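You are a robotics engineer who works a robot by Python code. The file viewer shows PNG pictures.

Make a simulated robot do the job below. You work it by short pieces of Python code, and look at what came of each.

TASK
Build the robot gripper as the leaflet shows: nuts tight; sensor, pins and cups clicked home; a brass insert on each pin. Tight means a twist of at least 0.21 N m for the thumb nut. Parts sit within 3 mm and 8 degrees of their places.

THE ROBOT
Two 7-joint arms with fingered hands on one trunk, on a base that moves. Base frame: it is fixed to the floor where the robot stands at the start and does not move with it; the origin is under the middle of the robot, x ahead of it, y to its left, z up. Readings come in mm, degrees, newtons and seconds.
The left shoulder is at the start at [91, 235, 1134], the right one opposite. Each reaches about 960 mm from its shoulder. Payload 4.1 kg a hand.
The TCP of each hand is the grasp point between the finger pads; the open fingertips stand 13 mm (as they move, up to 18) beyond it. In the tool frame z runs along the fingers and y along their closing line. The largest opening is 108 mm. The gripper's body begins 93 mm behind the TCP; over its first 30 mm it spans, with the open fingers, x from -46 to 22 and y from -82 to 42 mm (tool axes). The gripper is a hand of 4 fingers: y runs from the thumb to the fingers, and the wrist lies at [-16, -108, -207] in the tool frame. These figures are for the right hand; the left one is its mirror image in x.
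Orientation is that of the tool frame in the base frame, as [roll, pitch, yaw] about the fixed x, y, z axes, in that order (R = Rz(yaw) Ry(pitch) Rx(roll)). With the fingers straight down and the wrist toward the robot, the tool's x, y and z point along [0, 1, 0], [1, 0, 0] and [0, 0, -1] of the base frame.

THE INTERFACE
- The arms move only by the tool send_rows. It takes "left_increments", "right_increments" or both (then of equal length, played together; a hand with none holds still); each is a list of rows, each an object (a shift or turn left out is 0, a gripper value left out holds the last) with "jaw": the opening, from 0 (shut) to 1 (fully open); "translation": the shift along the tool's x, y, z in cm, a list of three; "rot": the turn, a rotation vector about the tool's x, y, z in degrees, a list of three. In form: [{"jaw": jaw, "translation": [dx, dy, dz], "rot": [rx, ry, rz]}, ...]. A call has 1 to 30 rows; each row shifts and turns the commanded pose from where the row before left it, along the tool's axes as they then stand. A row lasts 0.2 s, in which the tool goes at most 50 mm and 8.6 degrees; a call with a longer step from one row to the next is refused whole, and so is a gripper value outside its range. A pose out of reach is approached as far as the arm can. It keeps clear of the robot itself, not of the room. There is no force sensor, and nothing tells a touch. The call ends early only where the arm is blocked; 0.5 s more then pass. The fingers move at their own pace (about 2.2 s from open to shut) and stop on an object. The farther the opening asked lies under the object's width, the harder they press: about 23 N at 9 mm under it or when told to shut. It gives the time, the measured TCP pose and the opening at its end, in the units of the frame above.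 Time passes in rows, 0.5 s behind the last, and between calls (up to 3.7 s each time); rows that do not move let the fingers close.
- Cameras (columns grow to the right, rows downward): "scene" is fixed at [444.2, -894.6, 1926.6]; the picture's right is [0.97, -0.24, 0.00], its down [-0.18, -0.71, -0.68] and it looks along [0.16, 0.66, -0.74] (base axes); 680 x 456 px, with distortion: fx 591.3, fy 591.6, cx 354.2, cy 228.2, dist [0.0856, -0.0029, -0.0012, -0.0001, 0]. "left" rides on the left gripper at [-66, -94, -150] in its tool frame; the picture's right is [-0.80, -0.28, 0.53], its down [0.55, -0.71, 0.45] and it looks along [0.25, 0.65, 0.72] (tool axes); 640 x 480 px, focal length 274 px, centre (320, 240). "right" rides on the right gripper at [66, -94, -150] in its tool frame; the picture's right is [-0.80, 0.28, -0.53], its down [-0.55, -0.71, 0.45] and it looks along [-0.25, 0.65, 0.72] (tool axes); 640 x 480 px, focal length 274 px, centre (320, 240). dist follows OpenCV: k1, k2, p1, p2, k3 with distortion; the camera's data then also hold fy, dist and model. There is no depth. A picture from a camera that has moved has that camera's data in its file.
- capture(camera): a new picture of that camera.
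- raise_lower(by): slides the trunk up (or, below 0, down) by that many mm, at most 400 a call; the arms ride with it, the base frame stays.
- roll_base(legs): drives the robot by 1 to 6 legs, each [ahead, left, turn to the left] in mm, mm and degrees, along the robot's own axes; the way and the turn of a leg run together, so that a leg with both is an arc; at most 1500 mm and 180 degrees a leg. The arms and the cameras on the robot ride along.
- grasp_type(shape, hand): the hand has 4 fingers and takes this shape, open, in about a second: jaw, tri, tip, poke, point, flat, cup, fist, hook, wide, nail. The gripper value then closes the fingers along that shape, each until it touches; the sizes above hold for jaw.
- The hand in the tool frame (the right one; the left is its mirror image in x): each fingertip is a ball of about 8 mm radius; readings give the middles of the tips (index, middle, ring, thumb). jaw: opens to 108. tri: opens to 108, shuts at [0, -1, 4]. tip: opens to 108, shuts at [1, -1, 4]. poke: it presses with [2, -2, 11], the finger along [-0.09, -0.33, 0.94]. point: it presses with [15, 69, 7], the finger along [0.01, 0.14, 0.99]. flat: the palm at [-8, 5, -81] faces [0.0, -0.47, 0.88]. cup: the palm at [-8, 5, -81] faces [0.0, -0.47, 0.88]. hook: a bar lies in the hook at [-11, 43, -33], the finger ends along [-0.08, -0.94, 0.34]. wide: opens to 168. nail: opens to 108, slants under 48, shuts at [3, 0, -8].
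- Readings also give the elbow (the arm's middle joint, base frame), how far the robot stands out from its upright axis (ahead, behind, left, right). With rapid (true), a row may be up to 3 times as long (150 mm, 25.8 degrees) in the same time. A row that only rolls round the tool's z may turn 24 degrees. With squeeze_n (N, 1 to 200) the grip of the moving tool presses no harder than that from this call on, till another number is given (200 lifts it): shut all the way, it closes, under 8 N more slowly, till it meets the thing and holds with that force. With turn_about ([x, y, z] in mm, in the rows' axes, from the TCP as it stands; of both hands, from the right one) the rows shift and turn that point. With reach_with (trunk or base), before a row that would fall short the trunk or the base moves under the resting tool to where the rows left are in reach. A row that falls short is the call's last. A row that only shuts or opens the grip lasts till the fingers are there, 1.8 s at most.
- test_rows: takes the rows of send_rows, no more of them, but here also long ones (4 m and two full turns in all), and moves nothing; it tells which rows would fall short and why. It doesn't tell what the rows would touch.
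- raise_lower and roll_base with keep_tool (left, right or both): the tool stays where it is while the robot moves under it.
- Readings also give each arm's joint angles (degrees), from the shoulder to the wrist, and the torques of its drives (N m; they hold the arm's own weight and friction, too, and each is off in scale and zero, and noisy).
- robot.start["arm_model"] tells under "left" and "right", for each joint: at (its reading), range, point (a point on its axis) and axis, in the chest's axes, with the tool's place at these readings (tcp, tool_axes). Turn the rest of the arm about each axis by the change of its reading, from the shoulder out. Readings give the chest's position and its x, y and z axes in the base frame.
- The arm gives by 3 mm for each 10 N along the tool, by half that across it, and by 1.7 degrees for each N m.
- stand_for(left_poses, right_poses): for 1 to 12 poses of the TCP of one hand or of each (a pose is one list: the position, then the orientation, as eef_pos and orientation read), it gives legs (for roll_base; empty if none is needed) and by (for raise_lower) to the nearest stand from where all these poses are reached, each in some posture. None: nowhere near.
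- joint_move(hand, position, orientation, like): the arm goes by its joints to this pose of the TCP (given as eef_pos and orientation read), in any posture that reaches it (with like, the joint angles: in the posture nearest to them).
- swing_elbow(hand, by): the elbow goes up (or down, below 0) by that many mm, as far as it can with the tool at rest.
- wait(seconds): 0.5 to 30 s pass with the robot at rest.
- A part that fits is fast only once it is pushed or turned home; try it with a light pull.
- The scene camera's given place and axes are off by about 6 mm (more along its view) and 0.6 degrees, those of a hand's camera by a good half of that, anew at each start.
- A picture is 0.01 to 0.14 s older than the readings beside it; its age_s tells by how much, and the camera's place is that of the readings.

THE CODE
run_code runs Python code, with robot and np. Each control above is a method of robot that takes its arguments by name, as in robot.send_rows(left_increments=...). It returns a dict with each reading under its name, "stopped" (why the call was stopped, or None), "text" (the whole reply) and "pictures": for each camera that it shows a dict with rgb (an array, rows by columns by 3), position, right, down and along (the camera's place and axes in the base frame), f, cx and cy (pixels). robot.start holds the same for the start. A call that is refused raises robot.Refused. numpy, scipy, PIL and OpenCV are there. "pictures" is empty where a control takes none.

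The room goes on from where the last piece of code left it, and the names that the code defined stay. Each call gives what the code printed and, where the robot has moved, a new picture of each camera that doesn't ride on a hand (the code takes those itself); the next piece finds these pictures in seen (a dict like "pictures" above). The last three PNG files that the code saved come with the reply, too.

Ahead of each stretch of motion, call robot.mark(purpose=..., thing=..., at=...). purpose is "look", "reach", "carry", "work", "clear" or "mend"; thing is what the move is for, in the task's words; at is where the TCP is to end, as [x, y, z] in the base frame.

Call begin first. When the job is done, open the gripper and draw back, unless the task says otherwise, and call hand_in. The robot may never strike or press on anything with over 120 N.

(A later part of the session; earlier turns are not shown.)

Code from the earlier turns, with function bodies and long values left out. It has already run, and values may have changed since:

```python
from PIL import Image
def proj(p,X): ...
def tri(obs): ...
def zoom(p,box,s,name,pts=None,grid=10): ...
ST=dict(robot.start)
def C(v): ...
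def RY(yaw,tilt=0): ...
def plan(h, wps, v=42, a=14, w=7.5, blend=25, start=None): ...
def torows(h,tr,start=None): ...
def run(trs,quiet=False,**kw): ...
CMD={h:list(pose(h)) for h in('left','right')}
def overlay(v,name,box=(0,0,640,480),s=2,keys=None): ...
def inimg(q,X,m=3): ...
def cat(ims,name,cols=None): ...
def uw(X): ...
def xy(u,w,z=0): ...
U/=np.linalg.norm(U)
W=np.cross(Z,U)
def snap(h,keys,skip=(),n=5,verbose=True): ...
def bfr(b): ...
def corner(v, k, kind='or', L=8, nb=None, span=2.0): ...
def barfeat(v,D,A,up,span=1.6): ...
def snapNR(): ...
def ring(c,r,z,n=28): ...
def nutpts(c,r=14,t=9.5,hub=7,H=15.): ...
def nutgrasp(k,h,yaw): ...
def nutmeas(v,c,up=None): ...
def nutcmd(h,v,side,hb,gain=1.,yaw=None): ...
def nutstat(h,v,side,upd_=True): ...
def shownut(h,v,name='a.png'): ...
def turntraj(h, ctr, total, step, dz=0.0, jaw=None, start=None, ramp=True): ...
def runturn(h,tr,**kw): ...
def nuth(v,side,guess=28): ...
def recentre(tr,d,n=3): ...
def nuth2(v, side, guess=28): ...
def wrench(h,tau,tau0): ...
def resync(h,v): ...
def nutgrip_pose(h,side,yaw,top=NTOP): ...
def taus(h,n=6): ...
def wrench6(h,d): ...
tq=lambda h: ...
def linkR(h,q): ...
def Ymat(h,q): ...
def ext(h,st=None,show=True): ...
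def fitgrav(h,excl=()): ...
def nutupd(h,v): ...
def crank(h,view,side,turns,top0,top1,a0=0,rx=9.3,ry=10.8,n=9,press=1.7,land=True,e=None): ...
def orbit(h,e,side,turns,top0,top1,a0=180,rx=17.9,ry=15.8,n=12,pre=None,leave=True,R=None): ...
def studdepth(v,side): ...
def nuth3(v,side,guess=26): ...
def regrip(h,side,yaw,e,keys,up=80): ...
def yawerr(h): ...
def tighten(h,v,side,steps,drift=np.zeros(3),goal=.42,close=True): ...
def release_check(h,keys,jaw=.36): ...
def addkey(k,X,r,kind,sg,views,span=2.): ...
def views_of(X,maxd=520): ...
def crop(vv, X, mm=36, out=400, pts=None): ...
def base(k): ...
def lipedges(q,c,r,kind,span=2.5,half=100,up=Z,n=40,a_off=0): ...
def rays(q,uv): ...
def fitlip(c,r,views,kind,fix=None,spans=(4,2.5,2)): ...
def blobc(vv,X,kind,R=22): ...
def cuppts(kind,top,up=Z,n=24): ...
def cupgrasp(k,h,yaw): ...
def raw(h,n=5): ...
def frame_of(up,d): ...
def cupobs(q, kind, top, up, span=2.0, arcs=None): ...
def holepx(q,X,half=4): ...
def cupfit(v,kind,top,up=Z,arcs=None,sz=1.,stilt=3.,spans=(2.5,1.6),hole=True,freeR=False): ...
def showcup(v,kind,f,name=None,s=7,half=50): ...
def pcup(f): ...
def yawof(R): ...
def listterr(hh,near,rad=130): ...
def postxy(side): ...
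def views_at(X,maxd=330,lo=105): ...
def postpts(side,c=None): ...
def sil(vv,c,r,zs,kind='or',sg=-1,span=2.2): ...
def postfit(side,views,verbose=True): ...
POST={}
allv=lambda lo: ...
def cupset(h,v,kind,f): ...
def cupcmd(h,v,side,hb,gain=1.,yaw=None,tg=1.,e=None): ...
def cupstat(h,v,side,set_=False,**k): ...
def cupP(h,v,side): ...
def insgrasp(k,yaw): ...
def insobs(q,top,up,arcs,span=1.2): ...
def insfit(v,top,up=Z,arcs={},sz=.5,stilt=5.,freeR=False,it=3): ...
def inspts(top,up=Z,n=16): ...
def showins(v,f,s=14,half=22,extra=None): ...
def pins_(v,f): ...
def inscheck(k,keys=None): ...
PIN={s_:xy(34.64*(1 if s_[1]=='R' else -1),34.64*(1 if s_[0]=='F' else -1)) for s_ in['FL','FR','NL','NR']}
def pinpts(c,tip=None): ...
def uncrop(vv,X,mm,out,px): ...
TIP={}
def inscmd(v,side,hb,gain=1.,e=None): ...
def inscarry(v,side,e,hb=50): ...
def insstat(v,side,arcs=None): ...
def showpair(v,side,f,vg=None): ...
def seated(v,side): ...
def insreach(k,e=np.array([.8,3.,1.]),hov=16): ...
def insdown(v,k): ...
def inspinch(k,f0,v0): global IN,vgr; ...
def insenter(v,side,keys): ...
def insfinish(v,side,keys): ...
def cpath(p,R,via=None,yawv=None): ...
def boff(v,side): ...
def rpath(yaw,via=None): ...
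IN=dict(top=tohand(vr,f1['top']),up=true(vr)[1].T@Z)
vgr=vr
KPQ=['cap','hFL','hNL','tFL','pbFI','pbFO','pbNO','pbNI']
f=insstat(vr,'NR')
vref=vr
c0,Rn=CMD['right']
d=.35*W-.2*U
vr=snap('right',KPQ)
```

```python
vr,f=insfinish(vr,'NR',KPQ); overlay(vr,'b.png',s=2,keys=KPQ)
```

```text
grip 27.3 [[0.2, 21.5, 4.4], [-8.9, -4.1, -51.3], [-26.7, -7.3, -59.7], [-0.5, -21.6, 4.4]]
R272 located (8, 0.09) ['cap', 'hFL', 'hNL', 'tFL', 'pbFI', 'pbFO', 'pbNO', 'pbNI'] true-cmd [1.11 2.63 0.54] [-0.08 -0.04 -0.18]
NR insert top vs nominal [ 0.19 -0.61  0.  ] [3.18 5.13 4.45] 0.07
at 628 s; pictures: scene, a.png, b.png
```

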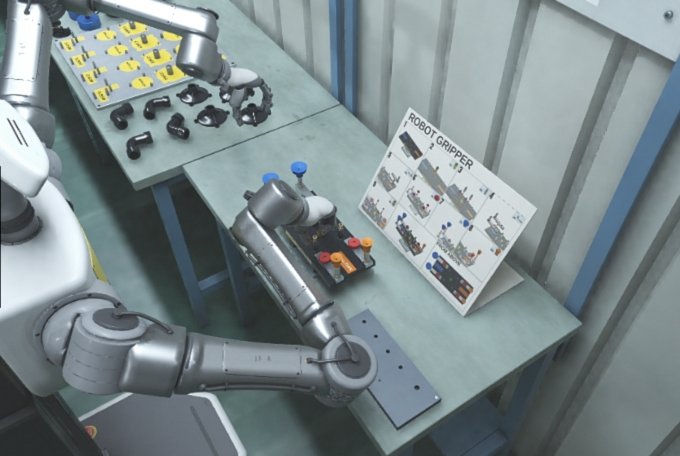

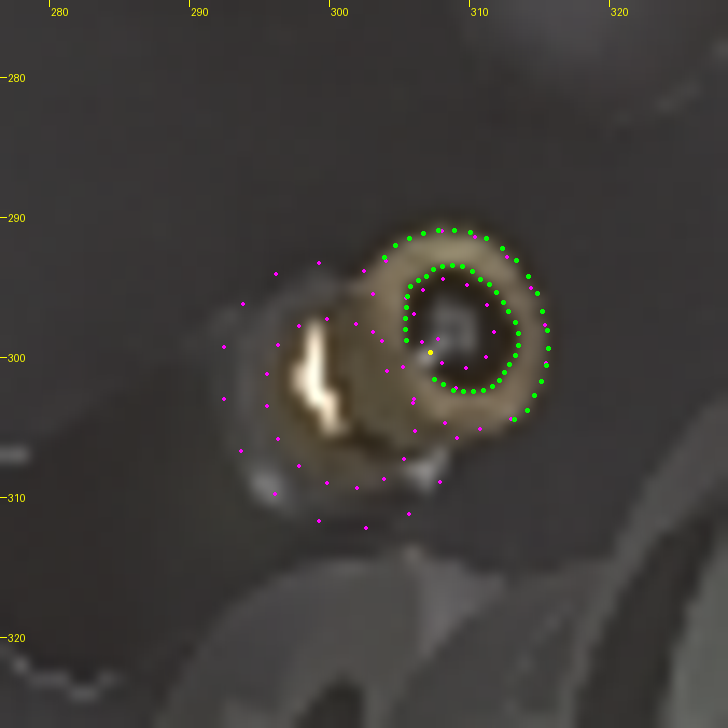

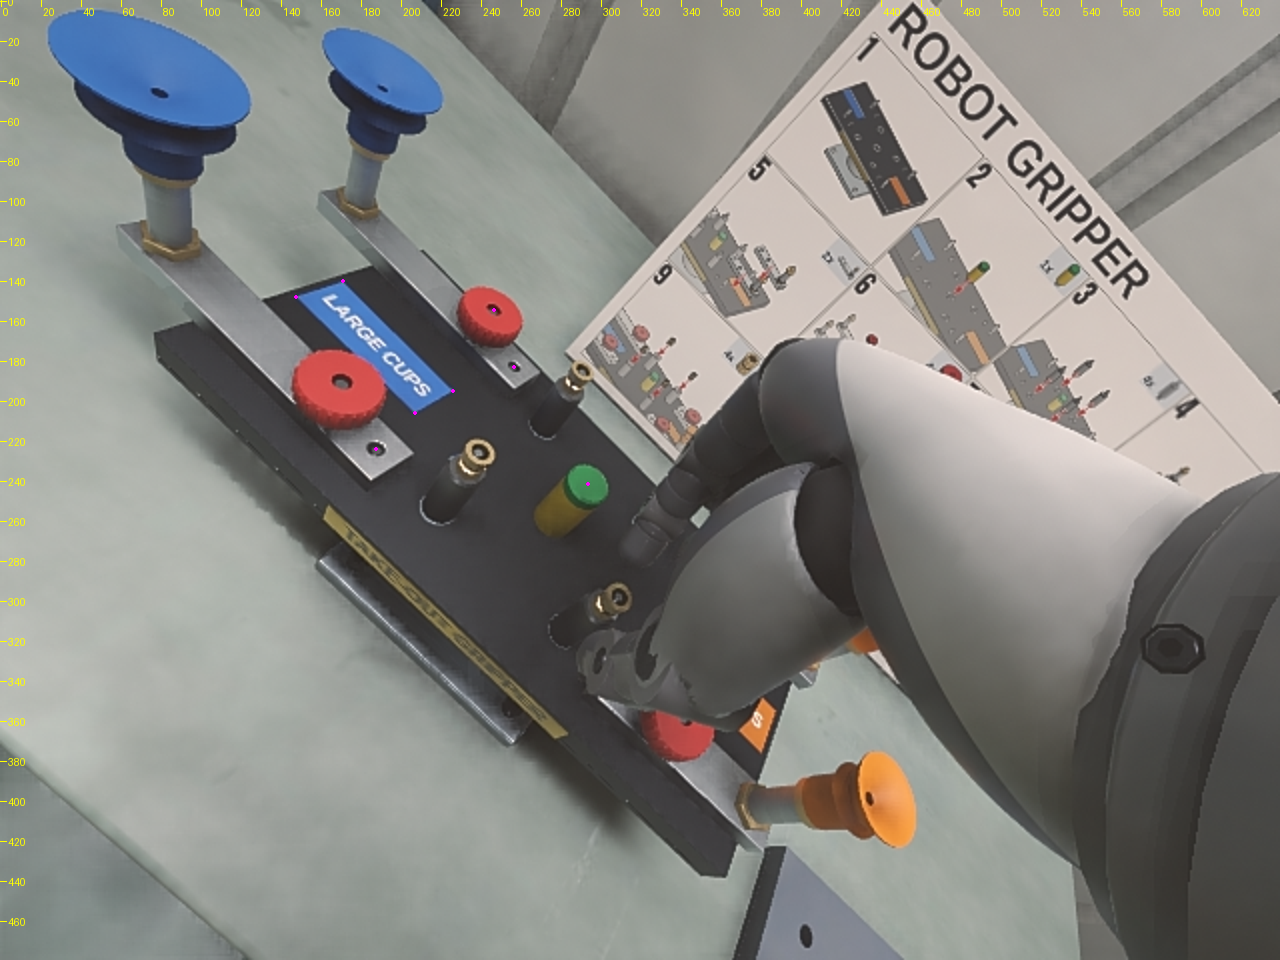

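```python
c0,Rc=CMD['right']; pe=xy(235,25,170); Re=RY(165,-1.8)
tr=plan('right',[(c0+[0,0,85],None,.3),(pe,Re,1.)],v=36,a=10,w=7,blend=35)
t=robot.test_rows(right_increments=torows('right',tr))['text']; print(len(tr),t[:100],[uw(x[0]).round().astype(int).tolist()+[round(x[2],2)] for x in tr]); assert t.startswith('every')
assert min(uw(x[0])[2] for x in tr if 60<uw(x[0])[0])>110
robot.mark(purpose='clear',thing='finished robot gripper',at=[float(x) for x in pe]); run({'right':tr})
vr=snap('right',['cap','hFL','hNL','hNR','hFR','tFL','pbFI','pbFO','pbNO','pbNI','poFI','poNI']); zoom(C(vr),(100,60,420,400),4,'a.png',grid=0)
```

```text
12 every row is in reach
right fingertips at the last pose, as now bent (base frame): [[706.0, -133.0,  [[37, -36, 55, 0.26], [37, -36, 74, 0.27], [38, -36, 103, 0.29], [49, -32, 127, 0.32], [76, -24, 138, 0.44], [109, -14, 145, 0.55], [141, -4, 151, 0.67], [173, 6, 158, 0.78], [199, 14, 163, 0.87], [218, 20, 167, 0.94], [230, 24, 169, 0.98], [235, 25, 170, 1.0]]
right t 631.8 pos [ 700.2 -152.8 1041.3] ori [178.4, -0.3, 164.7] w 105.8 err [1.46 3.19 1.22] [-0.11  0.34 -0.3 ]
R273 located (10, 0.25) ['cap', 'hFL', 'hNL', 'tFL', 'poFI', 'poNI', 'pbFI', 'pbFO', 'pbNO', 'pbNI'] true-cmd [1.86 1.8  0.64] [-0.25  0.24 -0.34]
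at 632 s; pictures: scene, a.png
```

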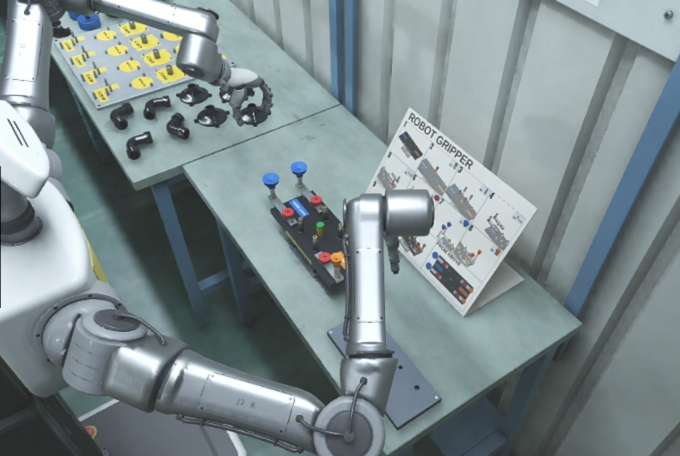

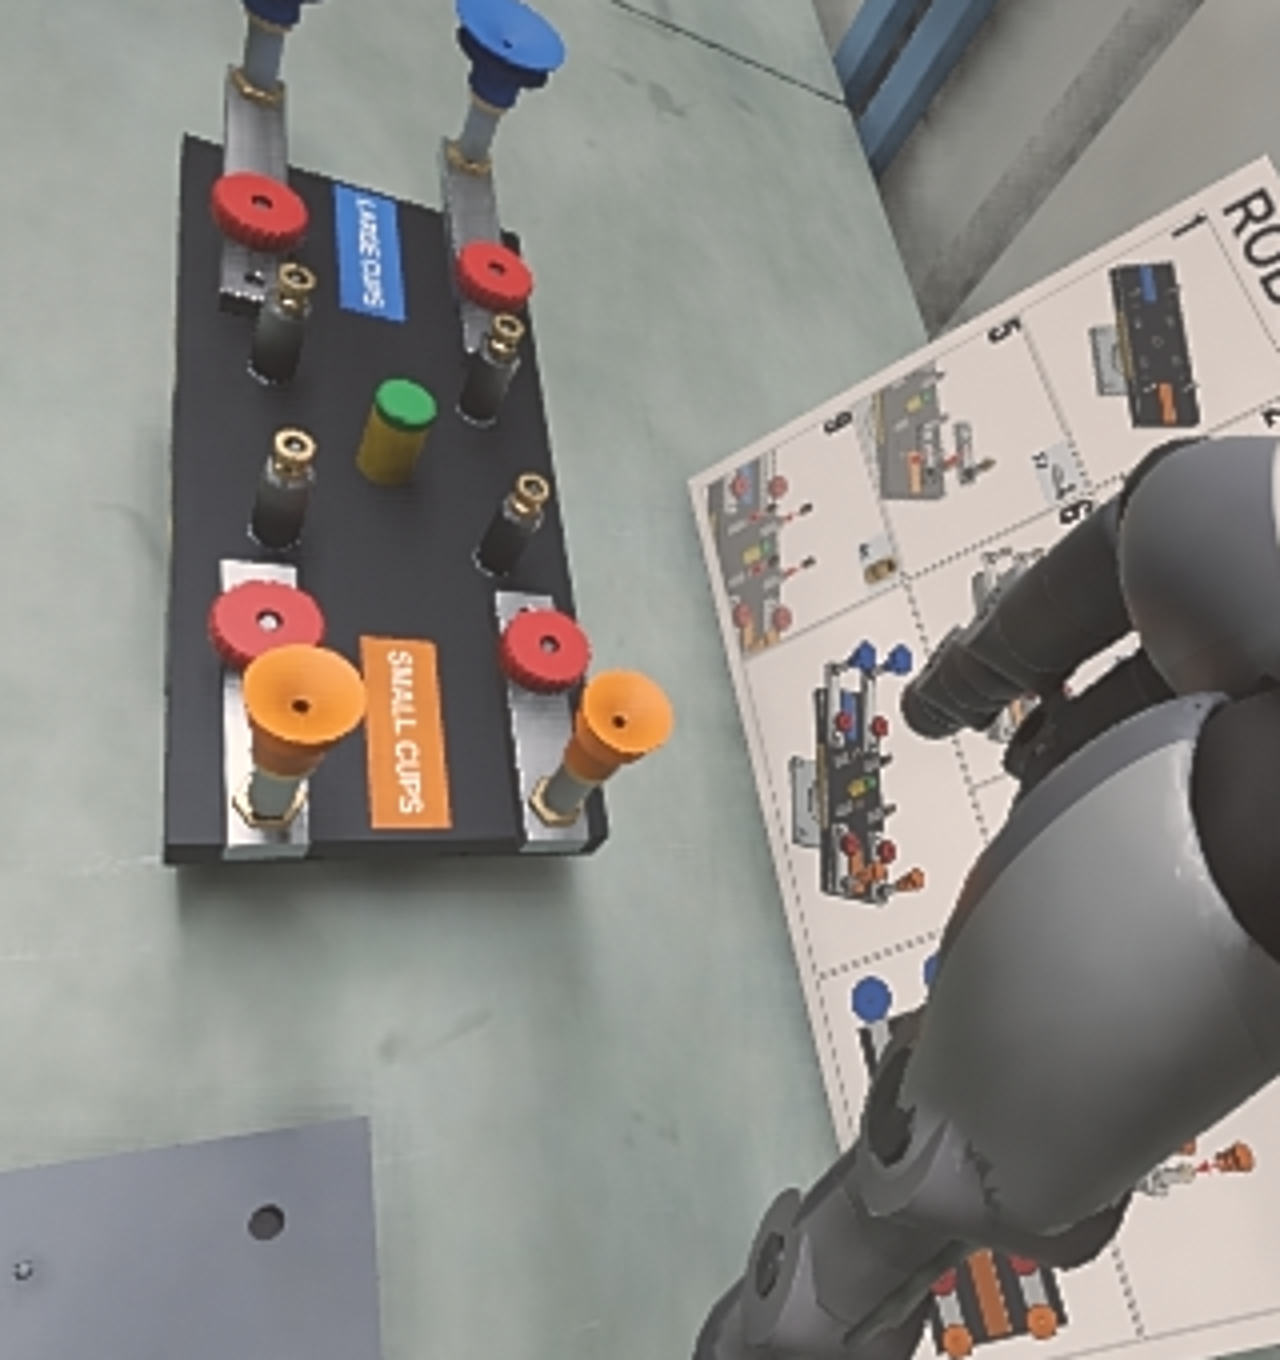

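```python
VS={'FL':['R253','R262','R269','R272',vr],'FR':['R256',vr],'NL':['R265','R269','R272',vr],'NR':['R272',vr]}
for s_,vs in VS.items():
    c=PIN[s_]+(TIP[s_]-PIN[s_])*42.6/41.7; O=[]
    for a in vs:
        f=insfit(a,c,arcs=dict(bore=[(0,350)],rim=[(-90,90)]),sz=.01,stilt=.1); O.append((C(a),proj(C(a),f['top'])))
    X,e=tri(O); print('insert',s_,(uw(X)-uw(PIN[s_])).round(1),np.abs(e).max())
for s_,kind,vs in [('FL','b',['R246','R262','R272',vr]),('NL','b',['R262','R269','R272',vr]),('FR','o',['R253',vr]),('NR','o',['R262','R272',vr])]:
    O=[(C(a),holepx(C(a),POST[s_]+[0,0,66])) for a in vs if inimg(C(a),POST[s_]+[0,0,66],8)]; X,e=tri(O); print('cup',s_,'hole (seated = 66)',(uw(X)-uw(POST[s_])).round(1),np.abs(e).max())
for s_ in ['FL','NL','FR','NR']: print('nut',s_,nuth(vr,s_,25.6))
s0=robot.start['pictures']['scene']['rgb']; s1=robot.capture(camera='scene')['pictures']['scene']['rgb']
cat([Image.fromarray(s0),Image.fromarray(s1)],'a.png')
```

```text
insert FL [-1.1 -0.4 43.2] 0.1
insert FR [ 1.   0.3 43. ] 0.2
insert NL [ 0.9  1.8 43.1] 0.1
insert NR [ 0.3 -0.4 42.9] 0.1
cup FL hole (seated = 66) [ 1.  -2.1 64.8] 4.9
cup NL hole (seated = 66) [ 1.  -1.5 64.6] 4.5
cup FR hole (seated = 66) [-0.1  0.4 65.7] 0.1
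cup NR hole (seated = 66) [-0.1 -0.6 65.2] 2.2
nut FL (np.float64(25.34), 0.19)
nut NL (np.float64(25.61), 0.21)
nut FR (np.float64(24.99), 0.05)
nut NR (np.float64(25.08), 0.23)
at 632 s; pictures: a.png
```

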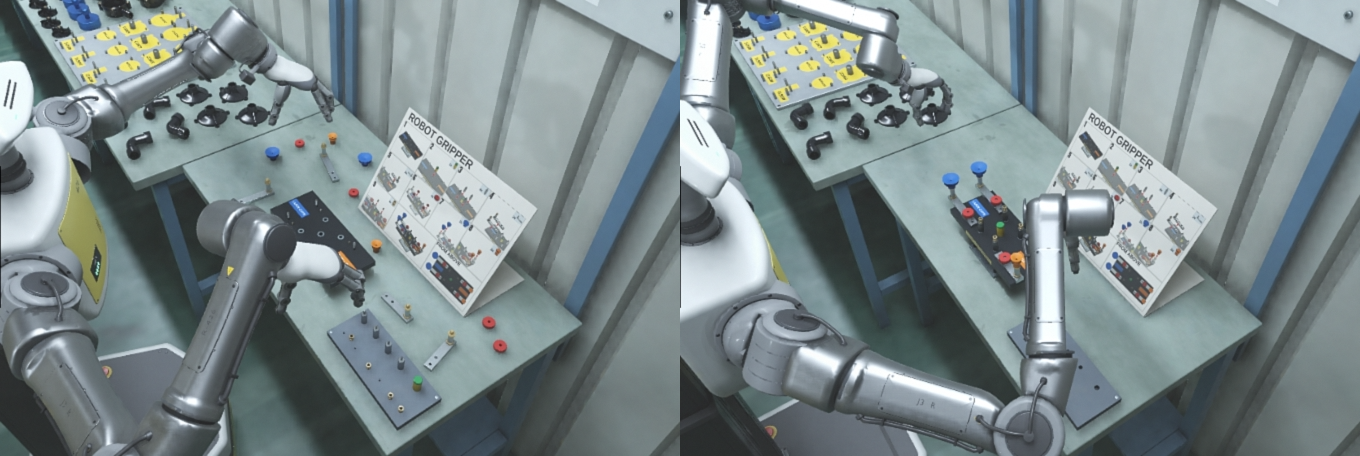

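```python
ims=[]
for s_,kind,a in [('FL','b','R272'),('NL','b','R272'),('FR','o','R266'),('NR','o','R272'),('FL','b',vr),('NL','b',vr),('FR','o',vr),('NR','o',vr)]:
    ims.append(crop(a,POST[s_]+[0,0,56],27,350,np.r_[cuppts(kind,POST[s_]+[0,0,73]),ring(POST[s_],8,POST[s_][2]+41,12)]))
cat(ims,'a.png',4); print(ST['left_width'],ST['right_width'])
```

```text
63.4 105.8
at 632 s; pictures: a.png
```

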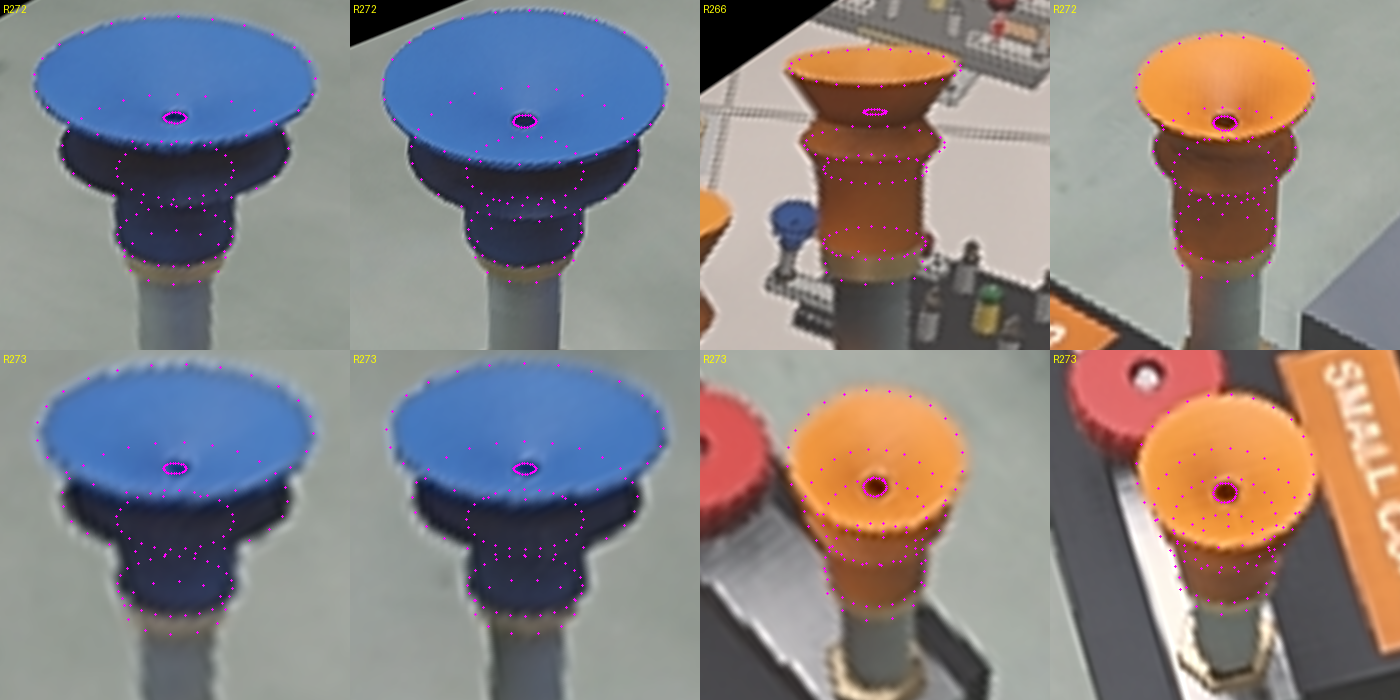

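Request:
hand_in()

```text
Handed in.
```

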